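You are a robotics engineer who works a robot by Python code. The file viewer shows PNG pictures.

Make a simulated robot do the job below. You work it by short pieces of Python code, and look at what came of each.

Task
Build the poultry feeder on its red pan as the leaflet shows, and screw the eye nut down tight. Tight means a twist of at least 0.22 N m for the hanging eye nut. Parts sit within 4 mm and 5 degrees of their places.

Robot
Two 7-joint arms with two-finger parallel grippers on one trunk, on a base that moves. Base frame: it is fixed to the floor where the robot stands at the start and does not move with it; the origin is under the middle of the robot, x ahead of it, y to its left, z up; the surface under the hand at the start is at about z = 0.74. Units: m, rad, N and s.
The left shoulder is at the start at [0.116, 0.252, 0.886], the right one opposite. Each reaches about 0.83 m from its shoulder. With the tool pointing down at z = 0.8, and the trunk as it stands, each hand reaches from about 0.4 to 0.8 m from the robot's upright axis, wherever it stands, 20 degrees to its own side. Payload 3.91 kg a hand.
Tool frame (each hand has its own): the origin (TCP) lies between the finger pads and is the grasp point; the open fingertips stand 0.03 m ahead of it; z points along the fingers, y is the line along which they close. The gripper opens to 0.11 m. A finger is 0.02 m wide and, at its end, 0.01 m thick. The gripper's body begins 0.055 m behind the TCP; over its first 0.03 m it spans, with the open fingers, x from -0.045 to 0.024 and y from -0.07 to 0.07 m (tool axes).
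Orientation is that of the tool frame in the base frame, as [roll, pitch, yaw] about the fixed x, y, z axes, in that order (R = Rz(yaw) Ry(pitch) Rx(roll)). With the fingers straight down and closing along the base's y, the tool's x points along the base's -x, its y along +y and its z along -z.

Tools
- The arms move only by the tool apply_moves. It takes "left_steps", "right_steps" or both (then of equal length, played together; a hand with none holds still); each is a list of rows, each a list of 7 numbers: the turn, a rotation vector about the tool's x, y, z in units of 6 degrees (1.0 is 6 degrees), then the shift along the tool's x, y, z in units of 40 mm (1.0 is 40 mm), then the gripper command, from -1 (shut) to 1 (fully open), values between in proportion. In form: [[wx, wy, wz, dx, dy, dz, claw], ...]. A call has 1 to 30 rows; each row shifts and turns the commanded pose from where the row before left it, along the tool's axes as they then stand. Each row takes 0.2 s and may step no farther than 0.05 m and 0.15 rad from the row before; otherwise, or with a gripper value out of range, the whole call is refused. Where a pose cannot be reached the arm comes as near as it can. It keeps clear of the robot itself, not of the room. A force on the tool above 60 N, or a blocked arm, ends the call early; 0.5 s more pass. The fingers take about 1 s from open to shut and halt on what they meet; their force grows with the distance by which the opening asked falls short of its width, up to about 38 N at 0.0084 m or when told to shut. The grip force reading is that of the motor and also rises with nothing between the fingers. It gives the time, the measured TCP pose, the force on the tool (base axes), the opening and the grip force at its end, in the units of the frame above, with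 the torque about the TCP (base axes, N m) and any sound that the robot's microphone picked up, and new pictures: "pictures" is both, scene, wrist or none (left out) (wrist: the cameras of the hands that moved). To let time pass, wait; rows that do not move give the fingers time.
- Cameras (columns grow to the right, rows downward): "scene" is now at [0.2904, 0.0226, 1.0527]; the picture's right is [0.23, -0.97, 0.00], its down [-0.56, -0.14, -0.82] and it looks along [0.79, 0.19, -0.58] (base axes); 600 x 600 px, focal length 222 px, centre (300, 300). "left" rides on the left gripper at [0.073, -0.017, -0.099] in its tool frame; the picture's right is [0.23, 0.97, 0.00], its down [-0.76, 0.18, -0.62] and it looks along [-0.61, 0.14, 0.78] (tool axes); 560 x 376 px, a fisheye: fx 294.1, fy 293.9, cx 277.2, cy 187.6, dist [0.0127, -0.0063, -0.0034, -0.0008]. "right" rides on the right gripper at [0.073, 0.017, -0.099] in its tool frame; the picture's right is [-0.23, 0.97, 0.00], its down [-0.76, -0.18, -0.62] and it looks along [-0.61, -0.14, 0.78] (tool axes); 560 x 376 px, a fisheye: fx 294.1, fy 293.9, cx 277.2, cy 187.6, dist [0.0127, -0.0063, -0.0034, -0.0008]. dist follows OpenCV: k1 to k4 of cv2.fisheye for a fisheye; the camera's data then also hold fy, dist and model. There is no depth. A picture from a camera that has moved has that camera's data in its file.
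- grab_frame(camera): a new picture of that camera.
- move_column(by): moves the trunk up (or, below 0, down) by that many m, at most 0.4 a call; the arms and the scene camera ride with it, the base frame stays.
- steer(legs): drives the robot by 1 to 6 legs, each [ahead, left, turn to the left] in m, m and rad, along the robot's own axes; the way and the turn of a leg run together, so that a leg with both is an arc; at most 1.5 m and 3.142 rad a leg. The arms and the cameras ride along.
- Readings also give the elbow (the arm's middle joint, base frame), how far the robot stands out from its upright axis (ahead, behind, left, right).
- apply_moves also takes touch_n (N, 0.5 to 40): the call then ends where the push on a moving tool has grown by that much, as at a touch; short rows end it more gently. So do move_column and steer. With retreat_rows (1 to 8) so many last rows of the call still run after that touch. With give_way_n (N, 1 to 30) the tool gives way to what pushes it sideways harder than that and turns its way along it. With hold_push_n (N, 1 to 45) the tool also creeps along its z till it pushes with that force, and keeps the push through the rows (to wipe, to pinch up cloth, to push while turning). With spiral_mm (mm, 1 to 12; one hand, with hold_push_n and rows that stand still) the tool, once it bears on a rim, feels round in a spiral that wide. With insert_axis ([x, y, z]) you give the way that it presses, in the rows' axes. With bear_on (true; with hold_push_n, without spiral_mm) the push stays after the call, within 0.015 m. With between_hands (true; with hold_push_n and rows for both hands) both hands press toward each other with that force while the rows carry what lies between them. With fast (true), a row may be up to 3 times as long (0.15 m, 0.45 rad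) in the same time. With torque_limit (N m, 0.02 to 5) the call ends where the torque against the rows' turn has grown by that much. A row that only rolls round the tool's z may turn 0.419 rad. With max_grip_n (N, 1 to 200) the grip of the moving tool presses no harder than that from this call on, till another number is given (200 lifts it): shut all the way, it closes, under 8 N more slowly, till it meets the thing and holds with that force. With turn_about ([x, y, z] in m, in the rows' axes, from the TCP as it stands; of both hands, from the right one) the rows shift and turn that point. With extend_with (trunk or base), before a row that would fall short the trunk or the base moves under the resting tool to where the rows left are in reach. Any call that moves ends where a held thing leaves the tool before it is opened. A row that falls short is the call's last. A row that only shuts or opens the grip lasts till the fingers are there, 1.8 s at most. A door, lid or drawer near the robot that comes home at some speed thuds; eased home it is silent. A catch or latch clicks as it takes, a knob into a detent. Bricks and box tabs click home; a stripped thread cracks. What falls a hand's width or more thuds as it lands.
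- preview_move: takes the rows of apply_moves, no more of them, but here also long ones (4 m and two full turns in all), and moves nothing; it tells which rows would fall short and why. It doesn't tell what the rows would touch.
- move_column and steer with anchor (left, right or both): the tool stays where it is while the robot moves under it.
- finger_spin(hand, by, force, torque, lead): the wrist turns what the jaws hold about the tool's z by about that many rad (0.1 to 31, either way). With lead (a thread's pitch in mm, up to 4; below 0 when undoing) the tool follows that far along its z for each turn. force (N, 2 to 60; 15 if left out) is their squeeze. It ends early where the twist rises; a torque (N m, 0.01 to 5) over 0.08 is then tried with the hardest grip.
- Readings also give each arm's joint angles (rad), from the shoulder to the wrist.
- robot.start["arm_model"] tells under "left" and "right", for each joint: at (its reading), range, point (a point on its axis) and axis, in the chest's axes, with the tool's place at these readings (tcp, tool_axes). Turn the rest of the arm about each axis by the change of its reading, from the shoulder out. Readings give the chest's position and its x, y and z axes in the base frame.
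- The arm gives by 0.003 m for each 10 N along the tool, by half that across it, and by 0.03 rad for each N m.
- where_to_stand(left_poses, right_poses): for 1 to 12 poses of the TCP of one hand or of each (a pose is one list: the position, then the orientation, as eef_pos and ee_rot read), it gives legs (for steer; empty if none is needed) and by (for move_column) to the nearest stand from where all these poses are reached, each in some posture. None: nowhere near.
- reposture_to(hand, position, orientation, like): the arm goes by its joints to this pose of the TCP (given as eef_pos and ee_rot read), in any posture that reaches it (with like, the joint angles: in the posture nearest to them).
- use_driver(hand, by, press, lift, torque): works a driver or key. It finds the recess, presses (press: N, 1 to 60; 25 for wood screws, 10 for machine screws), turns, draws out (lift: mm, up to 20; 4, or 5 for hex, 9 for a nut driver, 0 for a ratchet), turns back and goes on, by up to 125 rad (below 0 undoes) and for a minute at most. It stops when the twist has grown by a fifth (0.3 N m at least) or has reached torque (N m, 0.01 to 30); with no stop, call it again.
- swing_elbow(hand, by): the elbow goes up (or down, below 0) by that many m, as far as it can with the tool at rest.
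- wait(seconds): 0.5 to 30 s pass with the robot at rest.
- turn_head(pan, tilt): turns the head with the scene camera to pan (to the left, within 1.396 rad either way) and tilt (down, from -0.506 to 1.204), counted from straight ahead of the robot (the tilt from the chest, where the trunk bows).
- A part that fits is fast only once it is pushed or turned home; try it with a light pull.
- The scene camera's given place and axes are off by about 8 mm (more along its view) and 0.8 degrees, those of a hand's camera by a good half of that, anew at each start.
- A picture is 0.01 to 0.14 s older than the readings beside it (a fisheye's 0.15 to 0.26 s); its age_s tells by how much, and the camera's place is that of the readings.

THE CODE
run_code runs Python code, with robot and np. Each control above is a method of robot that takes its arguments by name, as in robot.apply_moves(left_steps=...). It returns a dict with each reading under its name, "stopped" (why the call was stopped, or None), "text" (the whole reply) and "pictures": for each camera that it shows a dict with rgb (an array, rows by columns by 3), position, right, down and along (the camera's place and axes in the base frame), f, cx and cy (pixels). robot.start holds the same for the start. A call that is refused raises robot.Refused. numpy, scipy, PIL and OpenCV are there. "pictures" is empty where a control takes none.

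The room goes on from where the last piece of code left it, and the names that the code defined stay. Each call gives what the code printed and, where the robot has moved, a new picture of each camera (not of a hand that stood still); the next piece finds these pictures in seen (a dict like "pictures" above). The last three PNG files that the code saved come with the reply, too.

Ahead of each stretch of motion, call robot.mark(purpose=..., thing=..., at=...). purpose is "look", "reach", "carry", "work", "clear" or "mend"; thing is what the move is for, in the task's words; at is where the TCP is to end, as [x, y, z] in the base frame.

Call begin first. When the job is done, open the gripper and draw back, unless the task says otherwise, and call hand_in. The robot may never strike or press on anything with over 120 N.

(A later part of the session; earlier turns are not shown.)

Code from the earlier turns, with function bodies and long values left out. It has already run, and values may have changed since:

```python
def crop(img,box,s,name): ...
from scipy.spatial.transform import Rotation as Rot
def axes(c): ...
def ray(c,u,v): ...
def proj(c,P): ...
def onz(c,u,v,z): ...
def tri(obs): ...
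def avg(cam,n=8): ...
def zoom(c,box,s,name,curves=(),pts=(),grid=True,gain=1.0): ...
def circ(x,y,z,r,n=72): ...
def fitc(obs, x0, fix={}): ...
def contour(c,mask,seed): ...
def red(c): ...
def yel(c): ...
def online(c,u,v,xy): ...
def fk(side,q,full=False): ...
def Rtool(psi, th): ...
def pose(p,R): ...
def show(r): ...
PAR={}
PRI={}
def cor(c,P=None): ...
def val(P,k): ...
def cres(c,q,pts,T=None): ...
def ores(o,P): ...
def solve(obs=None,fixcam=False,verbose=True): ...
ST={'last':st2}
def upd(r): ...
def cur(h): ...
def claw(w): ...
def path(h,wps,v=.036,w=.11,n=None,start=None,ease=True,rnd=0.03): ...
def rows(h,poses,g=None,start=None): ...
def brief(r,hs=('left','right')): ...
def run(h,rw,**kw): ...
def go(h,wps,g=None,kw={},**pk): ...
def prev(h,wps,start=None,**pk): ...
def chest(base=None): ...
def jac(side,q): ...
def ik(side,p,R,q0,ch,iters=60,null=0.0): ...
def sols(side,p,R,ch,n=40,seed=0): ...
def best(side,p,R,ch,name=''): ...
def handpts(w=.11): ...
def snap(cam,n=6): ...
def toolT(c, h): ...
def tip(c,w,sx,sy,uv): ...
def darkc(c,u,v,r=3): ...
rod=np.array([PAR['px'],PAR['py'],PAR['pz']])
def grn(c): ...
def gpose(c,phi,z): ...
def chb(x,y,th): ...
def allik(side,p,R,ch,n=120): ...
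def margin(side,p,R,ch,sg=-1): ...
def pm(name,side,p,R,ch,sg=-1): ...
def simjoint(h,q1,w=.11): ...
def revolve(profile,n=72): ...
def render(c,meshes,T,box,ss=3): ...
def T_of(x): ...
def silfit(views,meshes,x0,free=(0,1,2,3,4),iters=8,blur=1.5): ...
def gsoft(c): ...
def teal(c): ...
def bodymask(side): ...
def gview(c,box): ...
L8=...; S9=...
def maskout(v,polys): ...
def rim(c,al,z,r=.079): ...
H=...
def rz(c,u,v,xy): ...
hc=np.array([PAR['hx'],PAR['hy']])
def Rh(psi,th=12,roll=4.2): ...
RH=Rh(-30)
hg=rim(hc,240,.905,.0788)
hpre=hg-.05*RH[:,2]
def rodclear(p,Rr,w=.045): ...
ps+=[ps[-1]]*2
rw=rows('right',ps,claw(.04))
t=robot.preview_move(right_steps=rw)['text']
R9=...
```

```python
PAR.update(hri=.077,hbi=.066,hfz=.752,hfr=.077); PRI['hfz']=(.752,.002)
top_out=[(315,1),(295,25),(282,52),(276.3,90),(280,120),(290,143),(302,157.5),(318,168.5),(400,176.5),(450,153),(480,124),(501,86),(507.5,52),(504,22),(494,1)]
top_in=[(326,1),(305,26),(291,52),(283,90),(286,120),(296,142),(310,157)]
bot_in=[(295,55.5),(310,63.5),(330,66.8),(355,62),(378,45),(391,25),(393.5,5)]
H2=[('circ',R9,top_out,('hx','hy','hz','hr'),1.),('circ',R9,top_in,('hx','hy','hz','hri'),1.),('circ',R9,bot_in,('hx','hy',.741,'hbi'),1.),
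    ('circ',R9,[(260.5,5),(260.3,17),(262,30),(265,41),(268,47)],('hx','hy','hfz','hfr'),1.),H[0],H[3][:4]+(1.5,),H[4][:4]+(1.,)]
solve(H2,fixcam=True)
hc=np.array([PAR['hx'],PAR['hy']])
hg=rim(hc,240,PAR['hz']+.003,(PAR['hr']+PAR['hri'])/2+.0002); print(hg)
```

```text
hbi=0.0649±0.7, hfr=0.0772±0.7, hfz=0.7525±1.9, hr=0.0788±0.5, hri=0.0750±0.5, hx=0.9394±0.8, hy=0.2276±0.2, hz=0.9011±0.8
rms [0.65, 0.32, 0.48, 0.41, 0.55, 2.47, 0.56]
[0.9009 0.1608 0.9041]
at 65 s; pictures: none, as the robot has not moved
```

```python
ps=path('right',[(hg,RH)],v=.015)
r=run('right',rows('right',ps,np.linspace(claw(.034),claw(.02),len(ps))))
r=run('right',[[0,0,0,0,0,0,-1]],max_grip_n=200)
R10=snap('right'); zoom(cor(R10),(0,0,560,376),2,'a.png',curves=[circ(*hc,PAR['hz'],.0788,120),circ(*hc,.741,.065)])
```

```text
t 66.6 stopped None
right pos [0.9006, 0.1618, 0.9043] rot [3.069, 0.202, 2.603] F [0.4, -0.5, 0.3] T [0.0, -0.01, 0.01] w 0.0198 0.1 q [1.887, 0.131, -1.429, 1.124, 1.176, -1.527, 1.51] elb [0.664, -0.0691, 1.0825]
  > right joints allow a turn about the tool's z of: [1.571, -4.538]
t 67.2 stopped None
right pos [0.9005, 0.162, 0.9042] rot [3.073, 0.205, 2.603] F [-0.6, -0.2, 0.1] T [-0.09, 0.06, 0.02] w 0.0037 38.0 q [1.887, 0.129, -1.429, 1.122, 1.176, -1.529, 1.51] elb [0.664, -0.0691, 1.0825]
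  > right joints allow a turn about the tool's z of: [1.571, -4.538]
at 67 s; pictures: scene, right, a.png
```

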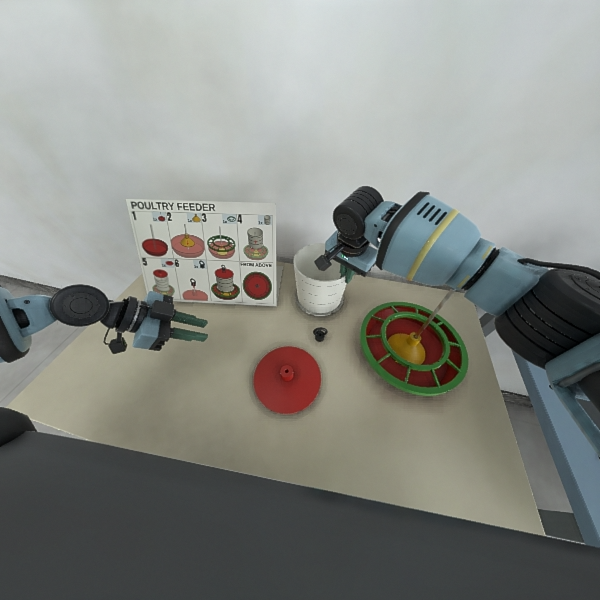

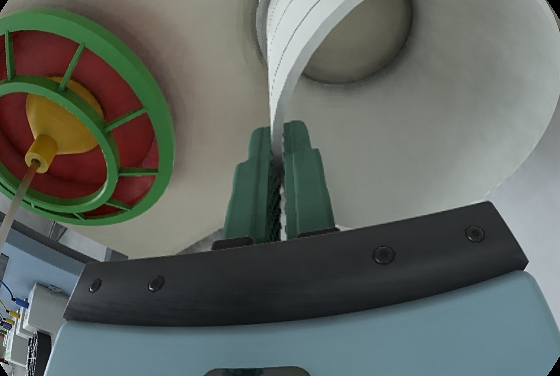

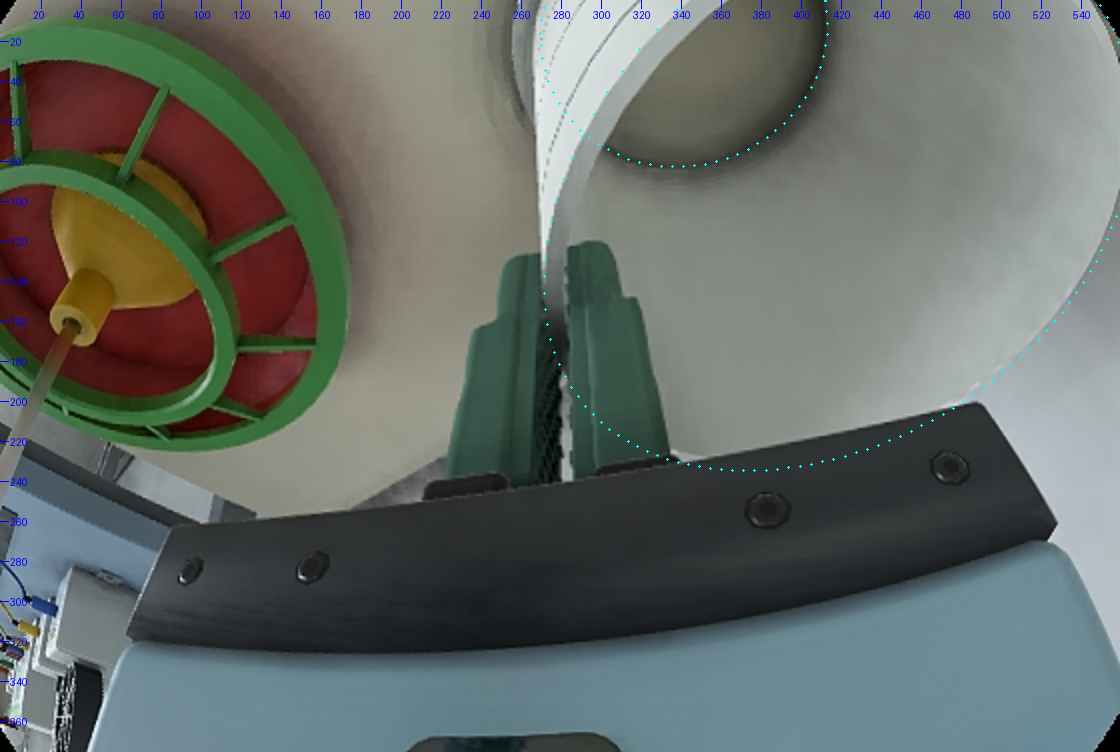

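```python
P,R=cur('right'); hbt=R.T@(np.array([*hc,.741])-P); hax=R.T@np.array([0,0,1.]); RH0=R.copy()
def hp(c,z,dpsi):
    Rr=Rot.from_euler('z',dpsi,degrees=True).as_matrix()@RH0; return (np.array([c[0],c[1],z])-Rr@hbt,Rr)
ax=np.array([.7928,-.0234])
wps=[hp(hc,.84,0),hp([.885,.135],1.045,22),hp(ax,1.045,55),hp(ax,.83,55)]
ps=path('right',wps,v=.032,rnd=.04); ps+=[ps[-1]]*2
for p,Rr in ps: 
    b=p+Rr@hbt; d=np.hypot(*(b[:2]-ax)); print(b.round(3),round(d,3),end=' | ')
rw=rows('right',ps,-1); t=robot.preview_move(right_steps=rw)['text']; print('\n',t,len(rw))
```

```text
[0.939 0.228 0.75 ] 0.291 | [0.939 0.228 0.773] 0.291 | [0.939 0.227 0.803] 0.291 | [0.937 0.224 0.833] 0.287 | [0.933 0.217 0.862] 0.278 | [0.927 0.206 0.89 ] 0.266 | [0.919 0.194 0.917] 0.251 | [0.912 0.182 0.945] 0.237 | [0.905 0.169 0.972] 0.223 | [0.897 0.156 1.   ] 0.208 | [0.889 0.142 1.024] 0.191 | [0.877 0.123 1.039] 0.168 | [0.862 0.098 1.045] 0.139 | [0.845 0.069 1.045] 0.106 | [0.827 0.04  1.045] 0.072 | [0.811 0.01  1.044] 0.038 | [ 0.799 -0.011  1.035] 0.014 | [ 0.794 -0.022  1.015] 0.002 | [ 0.793 -0.023  0.985] 0.0 | [ 0.793 -0.023  0.954] 0.0 | [ 0.793 -0.023  0.923] 0.0 | [ 0.793 -0.023  0.892] 0.0 | [ 0.793 -0.023  0.862] 0.0 | [ 0.793 -0.023  0.839] 0.0 | [ 0.793 -0.023  0.83 ] 0.0 | [ 0.793 -0.023  0.83 ] 0.0 | [ 0.793 -0.023  0.83 ] 0.0 | 
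 every row is in reach 27
at 67 s; pictures: scene
```

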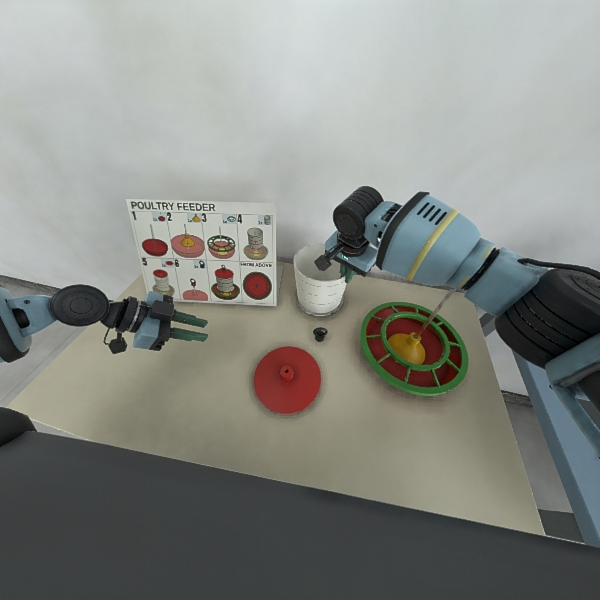

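```python
robot.mark(purpose='carry',thing='white hopper',at=list(map(float,hp(ax,.797,55)[0])))
r=run('right',rw)
R11=snap('right'); S12=snap('scene'); L10=snap('left')
P,R=cur('right'); b=P+R@hbt; print(b,R@hax)
cv=[circ(*b,.065),circ(b[0],b[1],b[2]+.16,.0788),circ(b[0],b[1],b[2]+.0115,.077)]
zoom(cor(R11),(230,0,560,250),4,'a.png',curves=cv); zoom(cor(S12),(350,250,500,405),7,'b.png',curves=cv)
```

```text
t 72.7 stopped None
right pos [0.8243, -0.0949, 0.991] rot [3.068, 0.213, -2.718] F [0.1, -0.2, -2.1] T [-0.17, -0.04, -0.01] w 0.0037 38.1 q [2.07, 0.958, -1.466, 1.709, 1.604, -1.468, 0.321] elb [0.5484, -0.3076, 1.1384]
  > right joints allow a turn about the tool's z of: [2.618, -3.316]
[ 0.7935 -0.0242  0.8282] [-0.0053 -0.0077  1.    ]
at 73 s; pictures: scene, right, a.png, b.png
```

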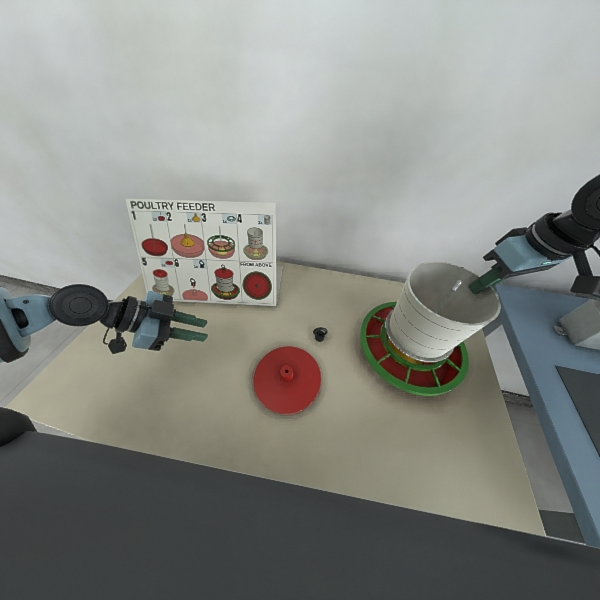

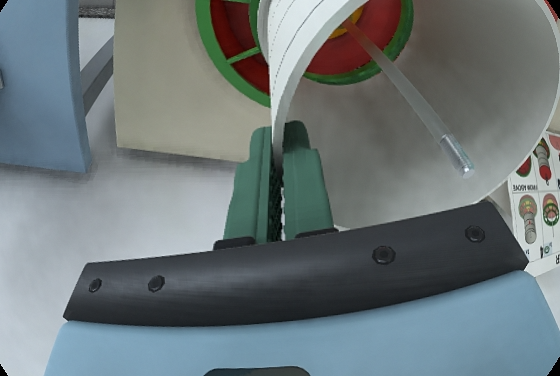

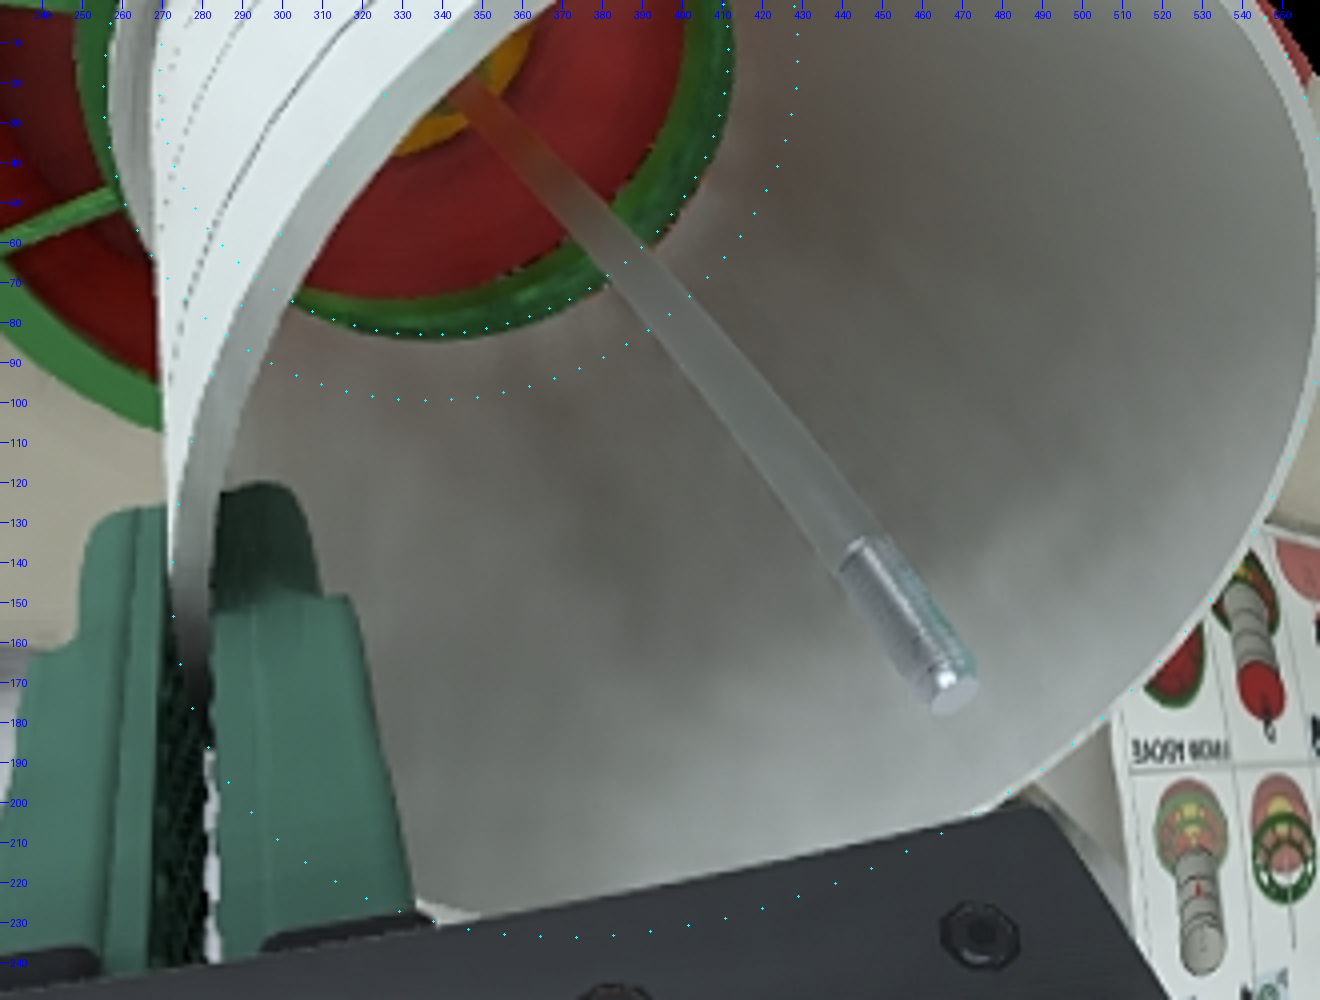

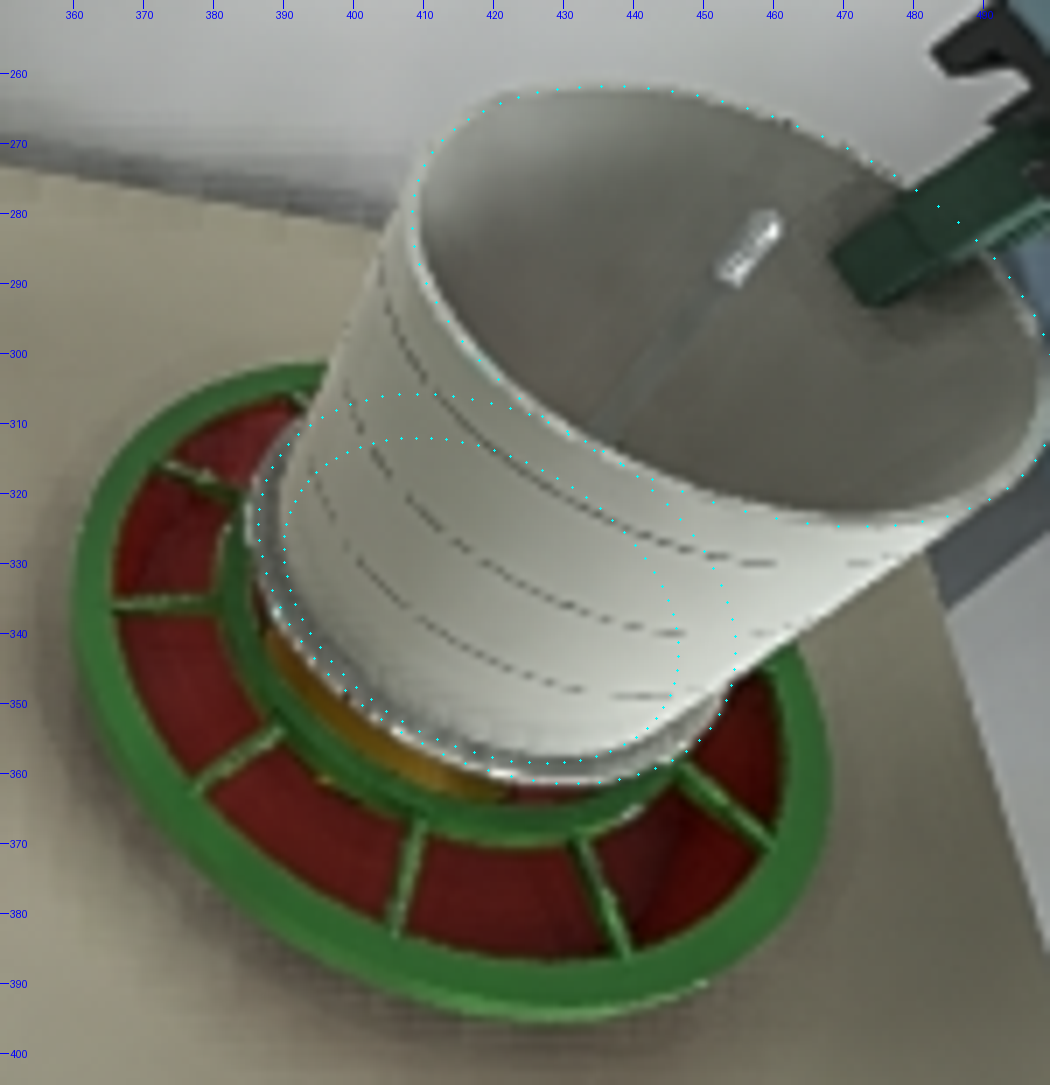

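```python
PAR.update(bx=b[0],by=b[1],bz=b[2],ix=.793,iy=-.0234,iz=.796,tx=b[0],ty=b[1],rx=.793,ry=-.0234,rz=1.0114)
PRI.update(bz=(b[2],.001),iz=(.796,.0015))
fl=lambda P:P['bz']+.0115; tp=lambda P:P['bz']+.160
B=[('circ',R11,[(305,76.5),(320,82),(340,84.3),(365,78.5),(381,70.5),(400,53),(410,34),(413,12)],('bx','by','bz',.0649),1.),
   ('circ',R11,[(256.8,12),(256.5,25),(258,40),(262,52),(267,62)],('bx','by',fl,.0772),1.),
   ('circ',S12,[(384.3,323),(386.5,334),(394,346),(408,356.5),(428,361.8),(446,357.5),(452,350),(388,312.5)],('bx','by',fl,.0772),.6)]
solve(B,fixcam=True)
solve([('circ',R11,[(305,71.5),(330,74),(360,66),(383,49),(398.5,20),(400.3,3)],('ix','iy','iz',.0709),1.),
       ('circ',S12,[(380.3,331),(383.5,343),(393,356),(410,367),(425,370.3)],('ix','iy','iz',.0822),.6)],fixcam=True)
solve([('circ',R11,[(336,12),(304,47),(283,93),(272.5,130),(558,40),(551,115),(525,155),(490,191)],('tx','ty',tp,.0788),1.5),
       ('circ',S12,[(408.3,280),(413,294),(435,314),(474,324.5),(498,313),(437,261.7),(418,265)],('tx','ty',tp,.0788),.6)],fixcam=True)
solve([('pt',R11,(467.7,172.5),('rx','ry','rz'),1.),('pt',S12,(459.5,281.5),('rx','ry','rz'),.5),('vline',R11,[(352,28),(385,66),(420,108),(444,139)],('rx','ry'),1.)],fixcam=True)
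```

```text
bx=0.7944±0.5, by=-0.0223±0.4, bz=0.8276±0.7
rms [0.53, 0.97, 1.05]
ix=0.7949±0.9, iy=-0.0270±0.8, iz=0.7984±1.2
rms [0.63, 0.66]
tx=0.7945±0.5, ty=-0.0245±0.3
rms [0.98, 0.25]
rx=0.7939±0.4, ry=-0.0260±0.6, rz=1.0101±0.5
rms [0.71, 0.11, 0.8]
at 73 s; pictures: none, as the robot has not moved
```

```python
zoom(R11,(185,0,425,120),6,'a.png',gain=1.4)
cR=cor(R11); cS=cor(S12)
print('R bottom',fitc([(cR,B[0][2])],[.794,-.022,.8282,.0649],{'z':.8282,'r':.0649}),fitc([(cR,B[0][2])],[.794,-.022,.8282,.0649],{'z':.8282}))
ringin=[(305,71.5),(330,74),(360,66),(383,49),(398.5,20),(400.3,3)]
print('R ring',fitc([(cR,ringin)],[.794,-.022,.796,.0709],{'z':.796,'r':.0709}),fitc([(cR,ringin)],[.794,-.022,.796,.0709],{'z':.796}))
print('S flange',fitc([(cS,B[2][2])],[.794,-.022,.8397,.0772],{'z':.8397}))
print('S outer',fitc([(cS,[(359.7,335),(364,354),(380,375),(405,391),(428,395.5),(450,390.5),(464,376),(468.3,360),(365,316),(380,304.5)])],[.794,-.022,.787,.1313],{'z':.787}))
```

```text
R bottom (array([ 0.7943, -0.0221,  0.8282,  0.0649]), np.float64(0.33586326510922737)) (array([ 0.7937, -0.0227,  0.8282,  0.0656]), np.float64(0.27306711684487184))
R ring (array([ 0.7948, -0.0251,  0.796 ,  0.0709]), np.float64(0.19346212329518028)) (array([ 0.7944, -0.0258,  0.796 ,  0.0715]), np.float64(0.14111710390338686))
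S flange (array([ 0.7937, -0.0202,  0.8397,  0.0788]), np.float64(0.20731081570935672))
S outer (array([ 0.7934, -0.0238,  0.787 ,  0.1321]), np.float64(0.5063805491562767))
at 73 s; pictures: a.png
```

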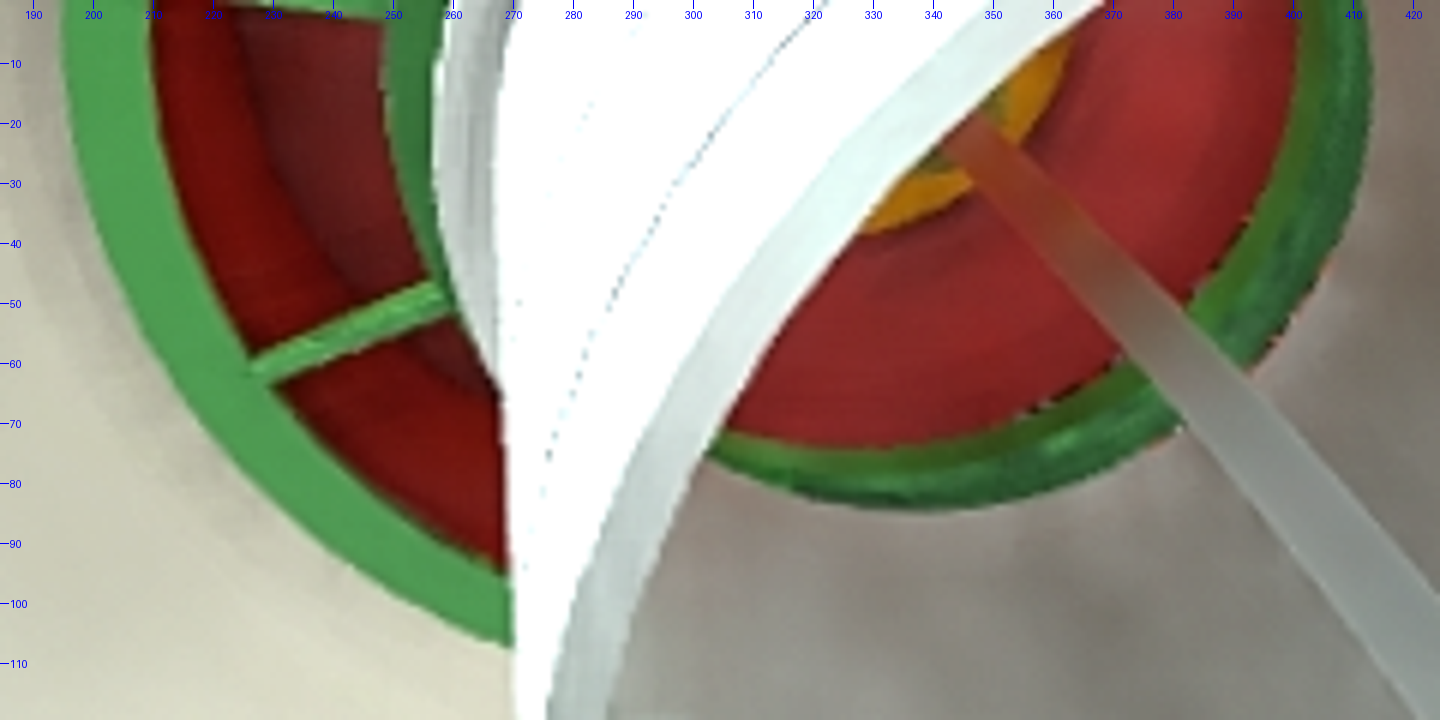

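```python
P,R=cur('right'); b=P+R@hbt
Rn=Rot.from_rotvec([-.013,0,0]).as_matrix()@R; b2=b+[.0001,-.003,0]
ps=[(b+(b2-b)*k-[0,0,d]-Rr@hbt,Rr) for k,d,Rr in [(.5,.005,Rot.from_rotvec([-.0065,0,0]).as_matrix()@R)]+[(1,d,Rn) for d in np.arange(.01,.0421,.004)]]
r=run('right',rows('right',ps),touch_n=4)
P,R=cur('right'); print('bottom',P+R@hbt)
R12=snap('right'); S13=snap('scene')
zoom(R12,(185,0,425,120),6,'a.png',gain=1.4); zoom(S13,(350,250,500,405),7,'b.png')
```

```text
t 75.1 stopped stopped in row 9 (right hand): the force on the tool changed by as much as was asked; the commanded pose now lies on the row's line, as far along as the tool got
right pos [0.8245, -0.0952, 0.9625] rot [3.075, 0.205, -2.716] F [-0.1, -0.5, 0.3] T [0.03, 0.05, 0.07] w 0.0037 38.2 q [2.018, 0.958, -1.477, 1.714, 1.56, -1.426, 0.321] elb [0.55, -0.3114, 1.1295]
  > right joints allow a turn about the tool's z of: [2.618, -3.316]
  > stopped in row 9 (right hand): the force on the tool changed by as much as was asked; the commanded pose now lies on the row's line, as far along as the tool got
bottom [ 0.7929 -0.0261  0.7992]
at 75 s; pictures: scene, right, a.png, b.png
```

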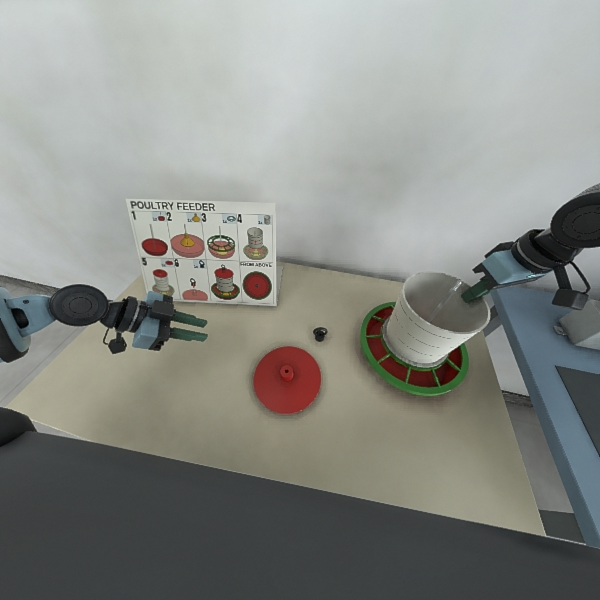

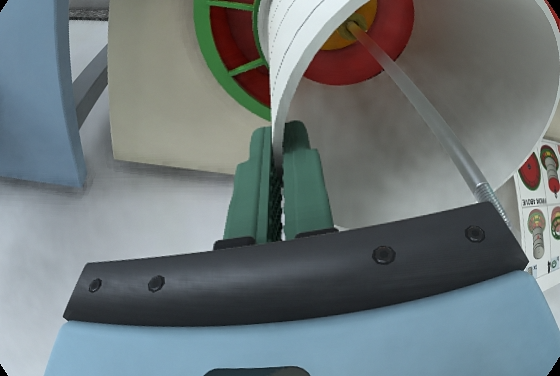

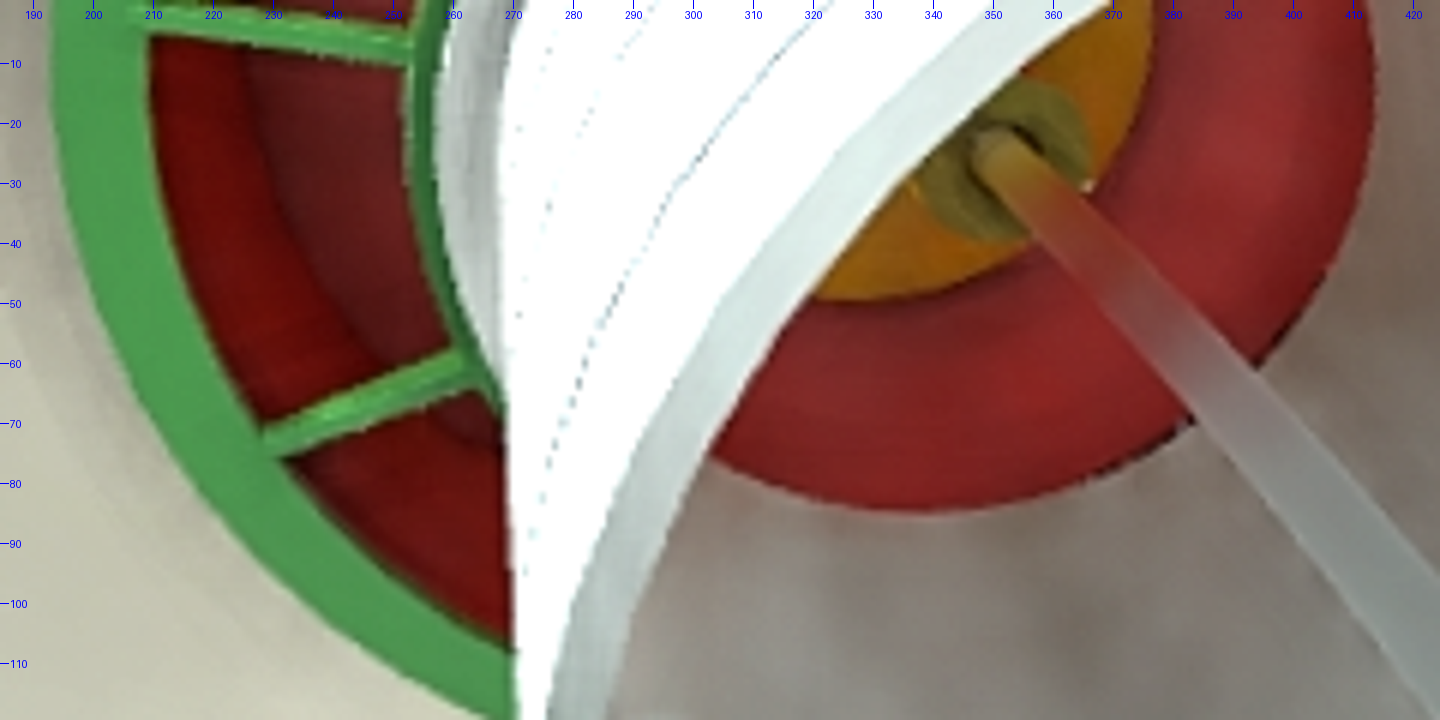

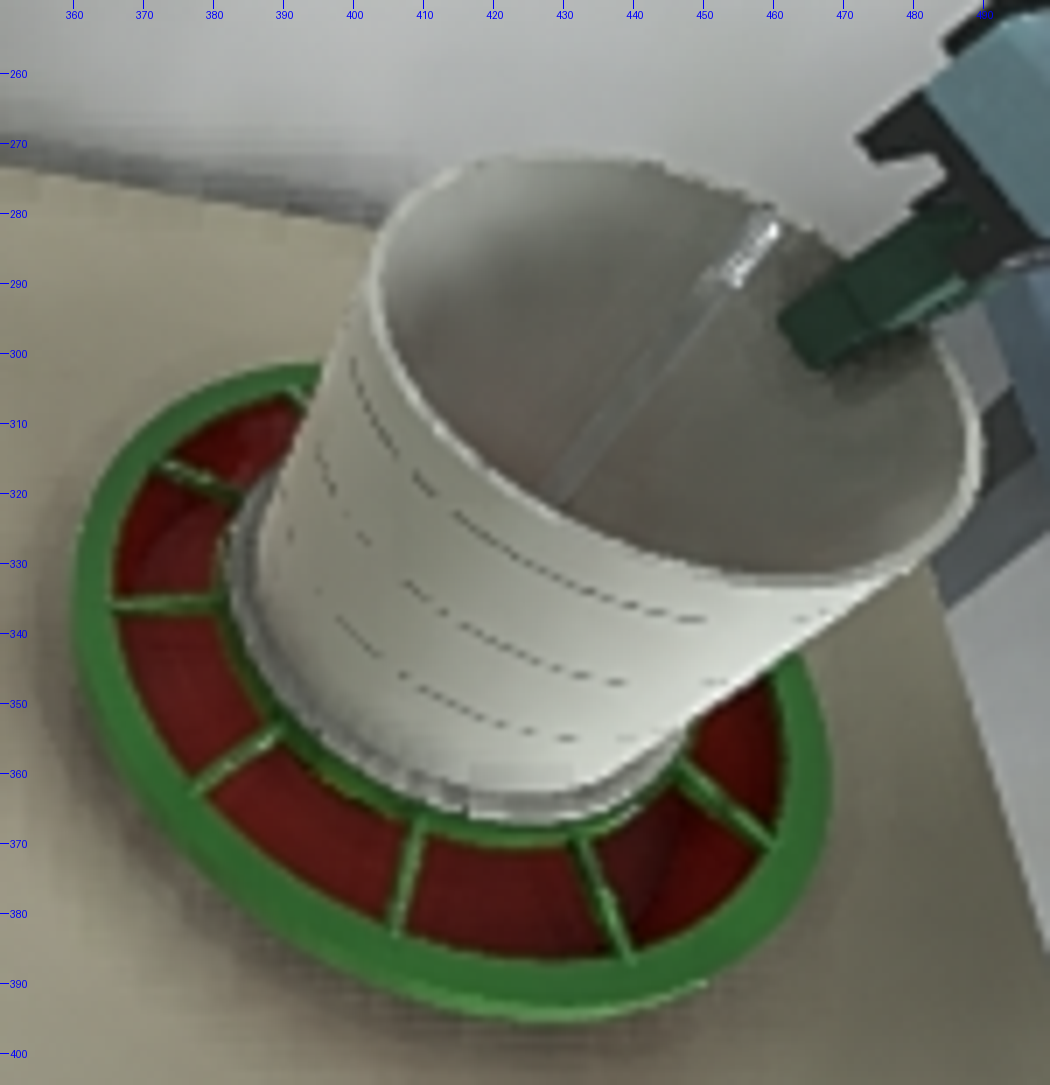

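```python
ch=chest()
def seg_clear(a,b,rad,top=.965,tip=1.012):
    t=np.linspace(0,1,30)[:,None]; Pn=a+(b-a)*t
    rho=np.hypot(Pn[:,0]-.793,Pn[:,1]+.024)
    d1=np.hypot(np.clip(rho-.085,0,None),np.clip(Pn[:,2]-top,0,None)); d2=np.hypot(rho,np.clip(Pn[:,2]-tip,0,None))
    return min(d1.min(),d2.min())-rad
for name,p,Rr in [('lid',[.6656,.279,.796],Rtool(30,0)),('nut',[.796,.212,.785],Rtool(0,0))]:
    o=[x for x in allik('right',p,Rr,ch,n=60) if x[1][5]<0 and x[1][1]<1.5]
    for m,q,el in o: print(name,round(m,2),q.round(2),el.round(3),'clear',round(seg_clear(el,np.array(p)-.19*Rr[:,2],.062),3))
# forearm size from the last scene picture
S14=snap('scene',2); P,R=cur('left'); wl=P-.19*R[:,2]; el=np.array(ST['last']['left_elbow'])
P,R=L8['tcp']; wl=P-.19*R[:,2]; el=np.array([0.656,0.3835,1.0735])
d=(wl-el)/np.linalg.norm(wl-el); n=np.cross(d,(el+wl)/2-S9['position']); n/=np.linalg.norm(n)
zoom(cor(S9),(140,220,440,370),4,'a.png',curves=[np.linspace(el,wl,11)+n*k for k in (-.06,-.04,0,.04,.06)])
```

```text
lid 0.08 [ 2.38 -0.32 -2.38  1.59  2.04 -0.71  1.03] [0.636 0.069 1.21 ] clear 0.145
lid 0.13 [ 2.33 -0.27 -2.32  1.59  1.93 -0.78  1.08] [0.645 0.055 1.197] clear 0.135
lid 0.18 [ 2.27 -0.22 -2.25  1.59  1.84 -0.85  1.11] [0.652 0.041 1.182] clear 0.124
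lid 0.22 [ 2.21 -0.18 -2.19  1.59  1.76 -0.93  1.13] [0.658 0.028 1.166] clear 0.112
lid 0.26 [ 2.15 -0.14 -2.12  1.59  1.68 -1.01  1.15] [0.662 0.016 1.148] clear 0.099
lid 0.3 [ 2.09 -0.1  -2.05  1.59  1.6  -1.08  1.15] [0.665 0.006 1.129] clear 0.086
lid 0.33 [ 2.02 -0.07 -1.98  1.59  1.53 -1.16  1.15] [ 0.666 -0.004  1.11 ] clear 0.072
lid 0.36 [ 1.96 -0.04 -1.91  1.59  1.47 -1.24  1.15] [ 0.665 -0.012  1.089] clear 0.058
lid 0.38 [ 1.89 -0.02 -1.84  1.59  1.4  -1.31  1.14] [ 0.663 -0.018  1.069] clear 0.044
lid 0.39 [ 1.82 -0.01 -1.76  1.59  1.33 -1.39  1.12] [ 0.659 -0.023  1.048] clear 0.031
lid 0.41 [ 1.75  0.   -1.69  1.59  1.26 -1.47  1.1 ] [ 0.653 -0.027  1.027] clear 0.019
lid 0.41 [ 1.67  0.01 -1.61  1.59  1.2  -1.54  1.07] [ 0.646 -0.028  1.007] clear 0.012
lid 0.4 [ 1.6   0.01 -1.53  1.59  1.13 -1.61  1.04] [ 0.637 -0.028  0.987] clear 0.011
lid 0.33 [ 1.53  0.   -1.46  1.59  1.05 -1.68  1.01] [ 0.627 -0.027  0.968] clear 0.017
lid 0.26 [ 1.46 -0.01 -1.38  1.59  0.98 -1.74  0.97] [ 0.616 -0.023  0.95 ] clear 0.028
lid 0.2 [ 1.39 -0.02 -1.31  1.59  0.9  -1.81  0.92] [ 0.603 -0.019  0.933] clear 0.04
lid 0.14 [ 1.32 -0.04 -1.23  1.59  0.81 -1.86  0.87] [ 0.59  -0.012  0.917] clear 0.052
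lid 0.09 [ 1.25 -0.07 -1.16  1.59  0.72 -1.92  0.81] [ 0.576 -0.004  0.902] clear 0.066
lid 0.04 [ 1.19 -0.1  -1.09  1.59  0.63 -1.97  0.74] [0.561 0.005 0.89 ] clear 0.08
lid 0.03 [ 2.43 -0.37 -2.43  1.59  2.16 -0.64  0.97] [0.625 0.084 1.222] clear 0.153
nut 0.04 [ 2.27 -0.2  -2.52  1.25  2.29 -0.78  1.02] [0.656 0.027 1.179] clear 0.06
nut 0.12 [ 2.24 -0.15 -2.44  1.25  2.17 -0.83  1.08] [0.661 0.013 1.169] clear 0.055
nut 0.21 [ 2.2  -0.11 -2.36  1.25  2.06 -0.89  1.12] [0.664 0.001 1.158] clear 0.049
nut 0.29 [ 2.15 -0.06 -2.28  1.25  1.95 -0.95  1.15] [ 0.667 -0.011  1.146] clear 0.043
nut 0.37 [ 2.11 -0.03 -2.19  1.25  1.86 -1.01  1.18] [ 0.669 -0.021  1.132] clear 0.036
nut 0.41 [ 2.06  0.   -2.11  1.25  1.76 -1.07  1.2 ] [ 0.669 -0.03   1.118] clear 0.029
nut 0.43 [ 2.01  0.03 -2.02  1.25  1.68 -1.13  1.21] [ 0.669 -0.038  1.103] clear 0.022
nut 0.46 [ 1.95  0.05 -1.93  1.25  1.59 -1.19  1.21] [ 0.667 -0.045  1.087] clear 0.014
nut 0.47 [ 1.89  0.07 -1.84  1.25  1.51 -1.26  1.21] [ 0.665 -0.05   1.071] clear 0.007
nut 0.49 [ 1.84  0.09 -1.75  1.25  1.43 -1.32  1.2 ] [ 0.662 -0.054  1.055] clear -0.001
nut 0.5 [ 1.78  0.09 -1.66  1.25  1.35 -1.38  1.19] [ 0.658 -0.056  1.038] clear -0.008
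nut 0.5 [ 1.72  0.1  -1.57  1.25  1.27 -1.45  1.17] [ 0.653 -0.057  1.022] clear -0.015
nut 0.49 [ 1.66  0.09 -1.47  1.25  1.19 -1.51  1.15] [ 0.647 -0.056  1.006] clear -0.021
nut 0.44 [ 1.6   0.08 -1.38  1.25  1.1  -1.56  1.13] [ 0.64  -0.054  0.991] clear -0.024
nut 0.39 [ 1.54  0.07 -1.29  1.25  1.02 -1.62  1.1 ] [ 0.633 -0.05   0.976] clear -0.023
nut 0.34 [ 1.49  0.05 -1.2   1.25  0.93 -1.67  1.06] [ 0.625 -0.044  0.962] clear -0.018
nut 0.29 [ 1.43  0.03 -1.11  1.25  0.85 -1.72  1.02] [ 0.616 -0.038  0.949] clear -0.012
nut 0.24 [ 1.38 -0.   -1.02  1.25  0.75 -1.77  0.97] [ 0.607 -0.029  0.936] clear -0.004
nut 0.2 [ 1.33 -0.03 -0.94  1.25  0.66 -1.81  0.93] [ 0.598 -0.02   0.926] clear 0.004
nut 0.16 [ 1.29 -0.07 -0.85  1.25  0.56 -1.85  0.87] [ 0.589 -0.009  0.916] clear 0.012
nut 0.13 [ 1.24 -0.11 -0.77  1.25  0.46 -1.88  0.81] [0.579 0.002 0.908] clear 0.02
nut 0.11 [ 1.2  -0.15 -0.69  1.25  0.36 -1.9   0.75] [0.57  0.015 0.902] clear 0.029
nut 0.09 [ 1.17 -0.2  -0.61  1.25  0.26 -1.92  0.69] [0.561 0.028 0.897] clear 0.037
nut 0.07 [ 1.13 -0.25 -0.53  1.25  0.15 -1.93  0.62] [0.551 0.042 0.893] clear 0.045
nut 0.07 [ 1.11 -0.3  -0.45  1.25  0.04 -1.94  0.55] [0.542 0.057 0.892] clear 0.053
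nut 0.04 [ 1.08 -0.36 -0.37  1.25 -0.06 -1.94  0.49] [0.534 0.072 0.892] clear 0.06
at 75 s; pictures: a.png
```

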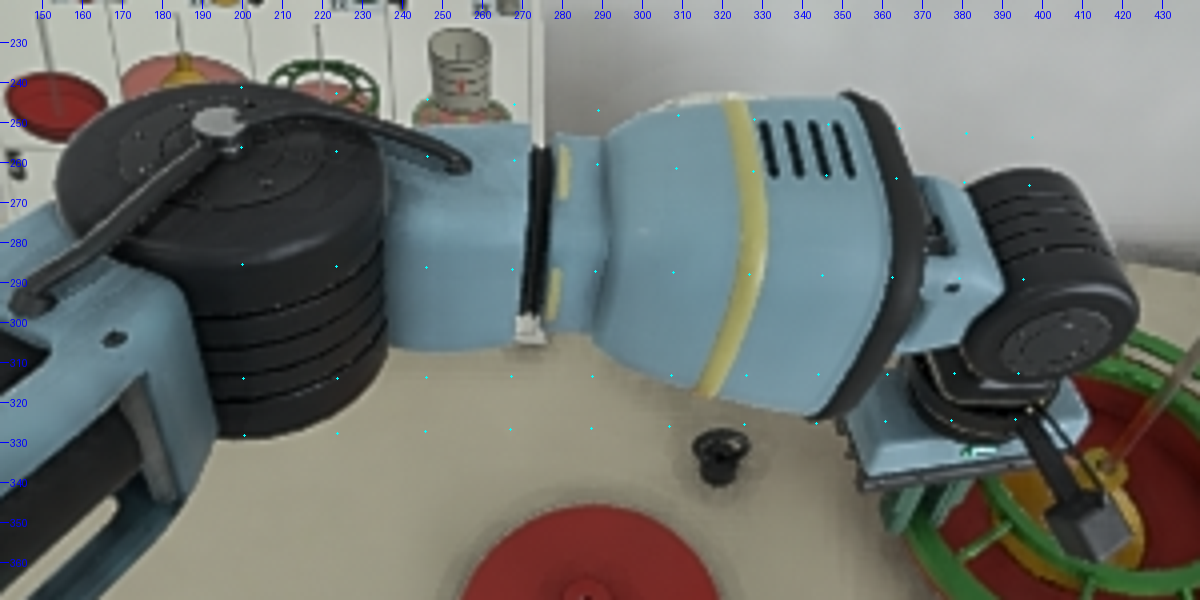

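```python
for th in (-.3,-.4,-.5):
    c_=chb(.27,.198,th); print('heading',th)
    for psi in (-30,):
        pm(' L lid pick','left',[.6656,.279,.796],Rtool(psi,0),c_); pm(' L lid above','left',[.793,-.024,1.075],Rtool(psi,0),c_)
        pm(' L nut pick','left',[.796,.212,.785],Rtool(-10,0),c_); pm(' L nut on','left',[.793,-.024,1.045],Rtool(-30,0),c_)
    for phi in (200,236,272): pm(f' R steady {phi}','right',rim(rod,phi,.812,.115),Rtool(phi-180,45),c_)
    pm(' R watch','right',[.745,-.16,.99],Rtool(65,45),c_)
    pm(' L wait','left',*cur('left'),c_)
```

```text
heading -0.3
 L lid pick 0.25 [ 1.2   0.82 -1.11  2.26  1.   -1.74  1.03] [0.64 0.58 0.95]
 L lid above 0.29 [ 2.32 -0.11 -1.57  0.88  1.8  -1.72  0.79] [0.69 0.26 1.21]
 L nut pick 0.73 [ 1.87  0.62 -1.78  1.7   1.37 -1.28  1.26] [0.73 0.5  1.07]
 L nut on 0.31 [ 2.26 -0.09 -1.56  0.94  1.75 -1.68  0.82] [0.7  0.27 1.2 ]
 R steady 200 0.35 [ 2.05  0.77 -2.2   2.16  0.23 -0.71  1.48] [ 0.44 -0.34  1.11]
 R steady 236 0.81 [ 1.77  0.9  -1.72  1.7   1.9  -0.56 -0.81] [ 0.4  -0.36  1.06]
 R steady 272 0.64 [ 1.73  0.45 -1.51  0.81  2.22 -1.36 -1.74] [ 0.51 -0.26  1.03]
 R watch 0.85 [ 1.83  0.93 -1.26  1.63  2.01 -1.15 -0.85] [ 0.39 -0.36  1.09]
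 L wait 0.27 [ 0.1   0.47  0.8   2.24  1.43 -1.69 -0.86] [0.37 0.61 0.85]
heading -0.4
 L lid pick 0.17 [ 0.94  0.88 -0.85  2.35  0.94 -1.81  1.02] [0.63 0.58 0.93]
 L lid above 0.44 [ 2.48  0.04 -1.86  1.08  2.07 -1.55  0.84] [0.71 0.27 1.26]
 L nut pick 0.7 [ 1.83  0.77 -1.74  1.81  1.33 -1.3   1.31] [0.74 0.5  1.07]
 L nut on 0.47 [ 2.4   0.07 -1.8   1.12  1.96 -1.54  0.89] [0.72 0.28 1.23]
 R steady 200 0.44 [ 1.98  0.67 -2.09  2.07  0.35 -0.68  1.33] [ 0.41 -0.34  1.09]
 R steady 236 0.92 [ 1.72  0.74 -1.63  1.59  1.89 -0.65 -0.83] [ 0.38 -0.34  1.04]
 R steady 272 0.44 [ 1.79  0.19 -1.69  0.48  2.39 -1.45 -1.88] [ 0.51 -0.21  1.04]
 R watch 0.82 [ 1.9   0.76 -1.34  1.51  2.04 -1.15 -0.9 ] [ 0.39 -0.35  1.09]
 L wait 0.26 [ 0.03  0.38  0.99  2.26  1.45 -1.74 -0.91] [0.38 0.59 0.85]
heading -0.5
 L lid pick 0.09 [ 0.62  0.84 -0.5   2.42  0.86 -1.92  0.94] [0.61 0.57 0.9 ]
 L lid above 0.47 [ 2.5   0.21 -1.87  1.25  2.05 -1.54  0.94] [0.73 0.28 1.26]
 L nut pick 0.6 [ 1.63  0.93 -1.5   1.91  1.24 -1.4   1.32] [0.75 0.51 1.04]
 L nut on 0.5 [ 2.46  0.22 -1.89  1.29  2.02 -1.48  0.96] [0.74 0.28 1.25]
 R steady 200 0.53 [ 1.92  0.57 -1.99  1.98  0.46 -0.66  1.17] [ 0.39 -0.33  1.07]
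 R steady 236 0.99 [ 1.69  0.59 -1.56  1.47  1.87 -0.74 -0.88] [ 0.37 -0.33  1.02]
 R steady 272 -1 
 R watch 0.8 [ 1.9   0.58 -1.32  1.37  2.03 -1.2  -0.95] [ 0.39 -0.33  1.09]
 L wait 0.25 [-0.07  0.31  1.15  2.26  1.51 -1.75 -0.95] [0.37 0.57 0.86]
at 75 s; pictures: none, as the robot has not moved
```

```python
P,R=cur('right'); RW=Rtool(60,55); watch=np.array([.718,-.154,1.02])
robot.mark(purpose='clear',thing='white hopper',at=list(map(float,watch)))
ps=path('right',[(P-.055*R[:,2],R),(watch,RW)],v=.028,rnd=.02); ps+=[ps[-1]]*2
g=np.interp(np.arange(len(ps)),[0,3,len(ps)-4],[claw(.02),claw(.025),claw(.1)])
print([ (round(rodclear(p,Rr,(x+1)*.055),3),round((handpts((x+1)*.055)@Rr.T+p)[:,2].min(),3)) for (p,Rr),x in zip(ps,g)])
rw=[[0,0,0,0,0,0,claw(.02)]]+rows('right',ps,g); t=robot.preview_move(right_steps=rw)['text']; print(t,len(rw))
if t.startswith('every'):
    r=run('right',rw)
    R13=snap('right'); S15=snap('scene')
    zoom(R13,(150,0,420,250),4,'a.png'); zoom(S15,(350,250,500,405),7,'b.png')
```

```text
[(np.float64(0.041), np.float64(0.938)), (np.float64(0.053), np.float64(0.957)), (np.float64(0.058), np.float64(0.978)), (np.float64(0.058), np.float64(0.983)), (np.float64(0.056), np.float64(0.983)), (np.float64(0.058), np.float64(0.983)), (np.float64(0.064), np.float64(0.984)), (np.float64(0.074), np.float64(0.985)), (np.float64(0.086), np.float64(0.986)), (np.float64(0.099), np.float64(0.988)), (np.float64(0.114), np.float64(0.991)), (np.float64(0.126), np.float64(0.993)), (np.float64(0.13), np.float64(0.995)), (np.float64(0.13), np.float64(0.995)), (np.float64(0.13), np.float64(0.995))]
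every row is in reach 16
t 78.7 stopped None
right pos [0.7161, -0.1534, 1.0207] rot [-3.139, 0.954, -2.096] F [0.2, 0.6, 0.3] T [0.01, 0.04, -0.04] w 0.0994 0.0 q [1.794, 1.623, -1.326, 2.056, 2.262, -0.826, -0.89] elb [0.3434, -0.3878, 1.1353]
  > right joints allow a turn about the tool's z of: [3.84, -2.094]
at 79 s; pictures: scene, right, a.png, b.png
```

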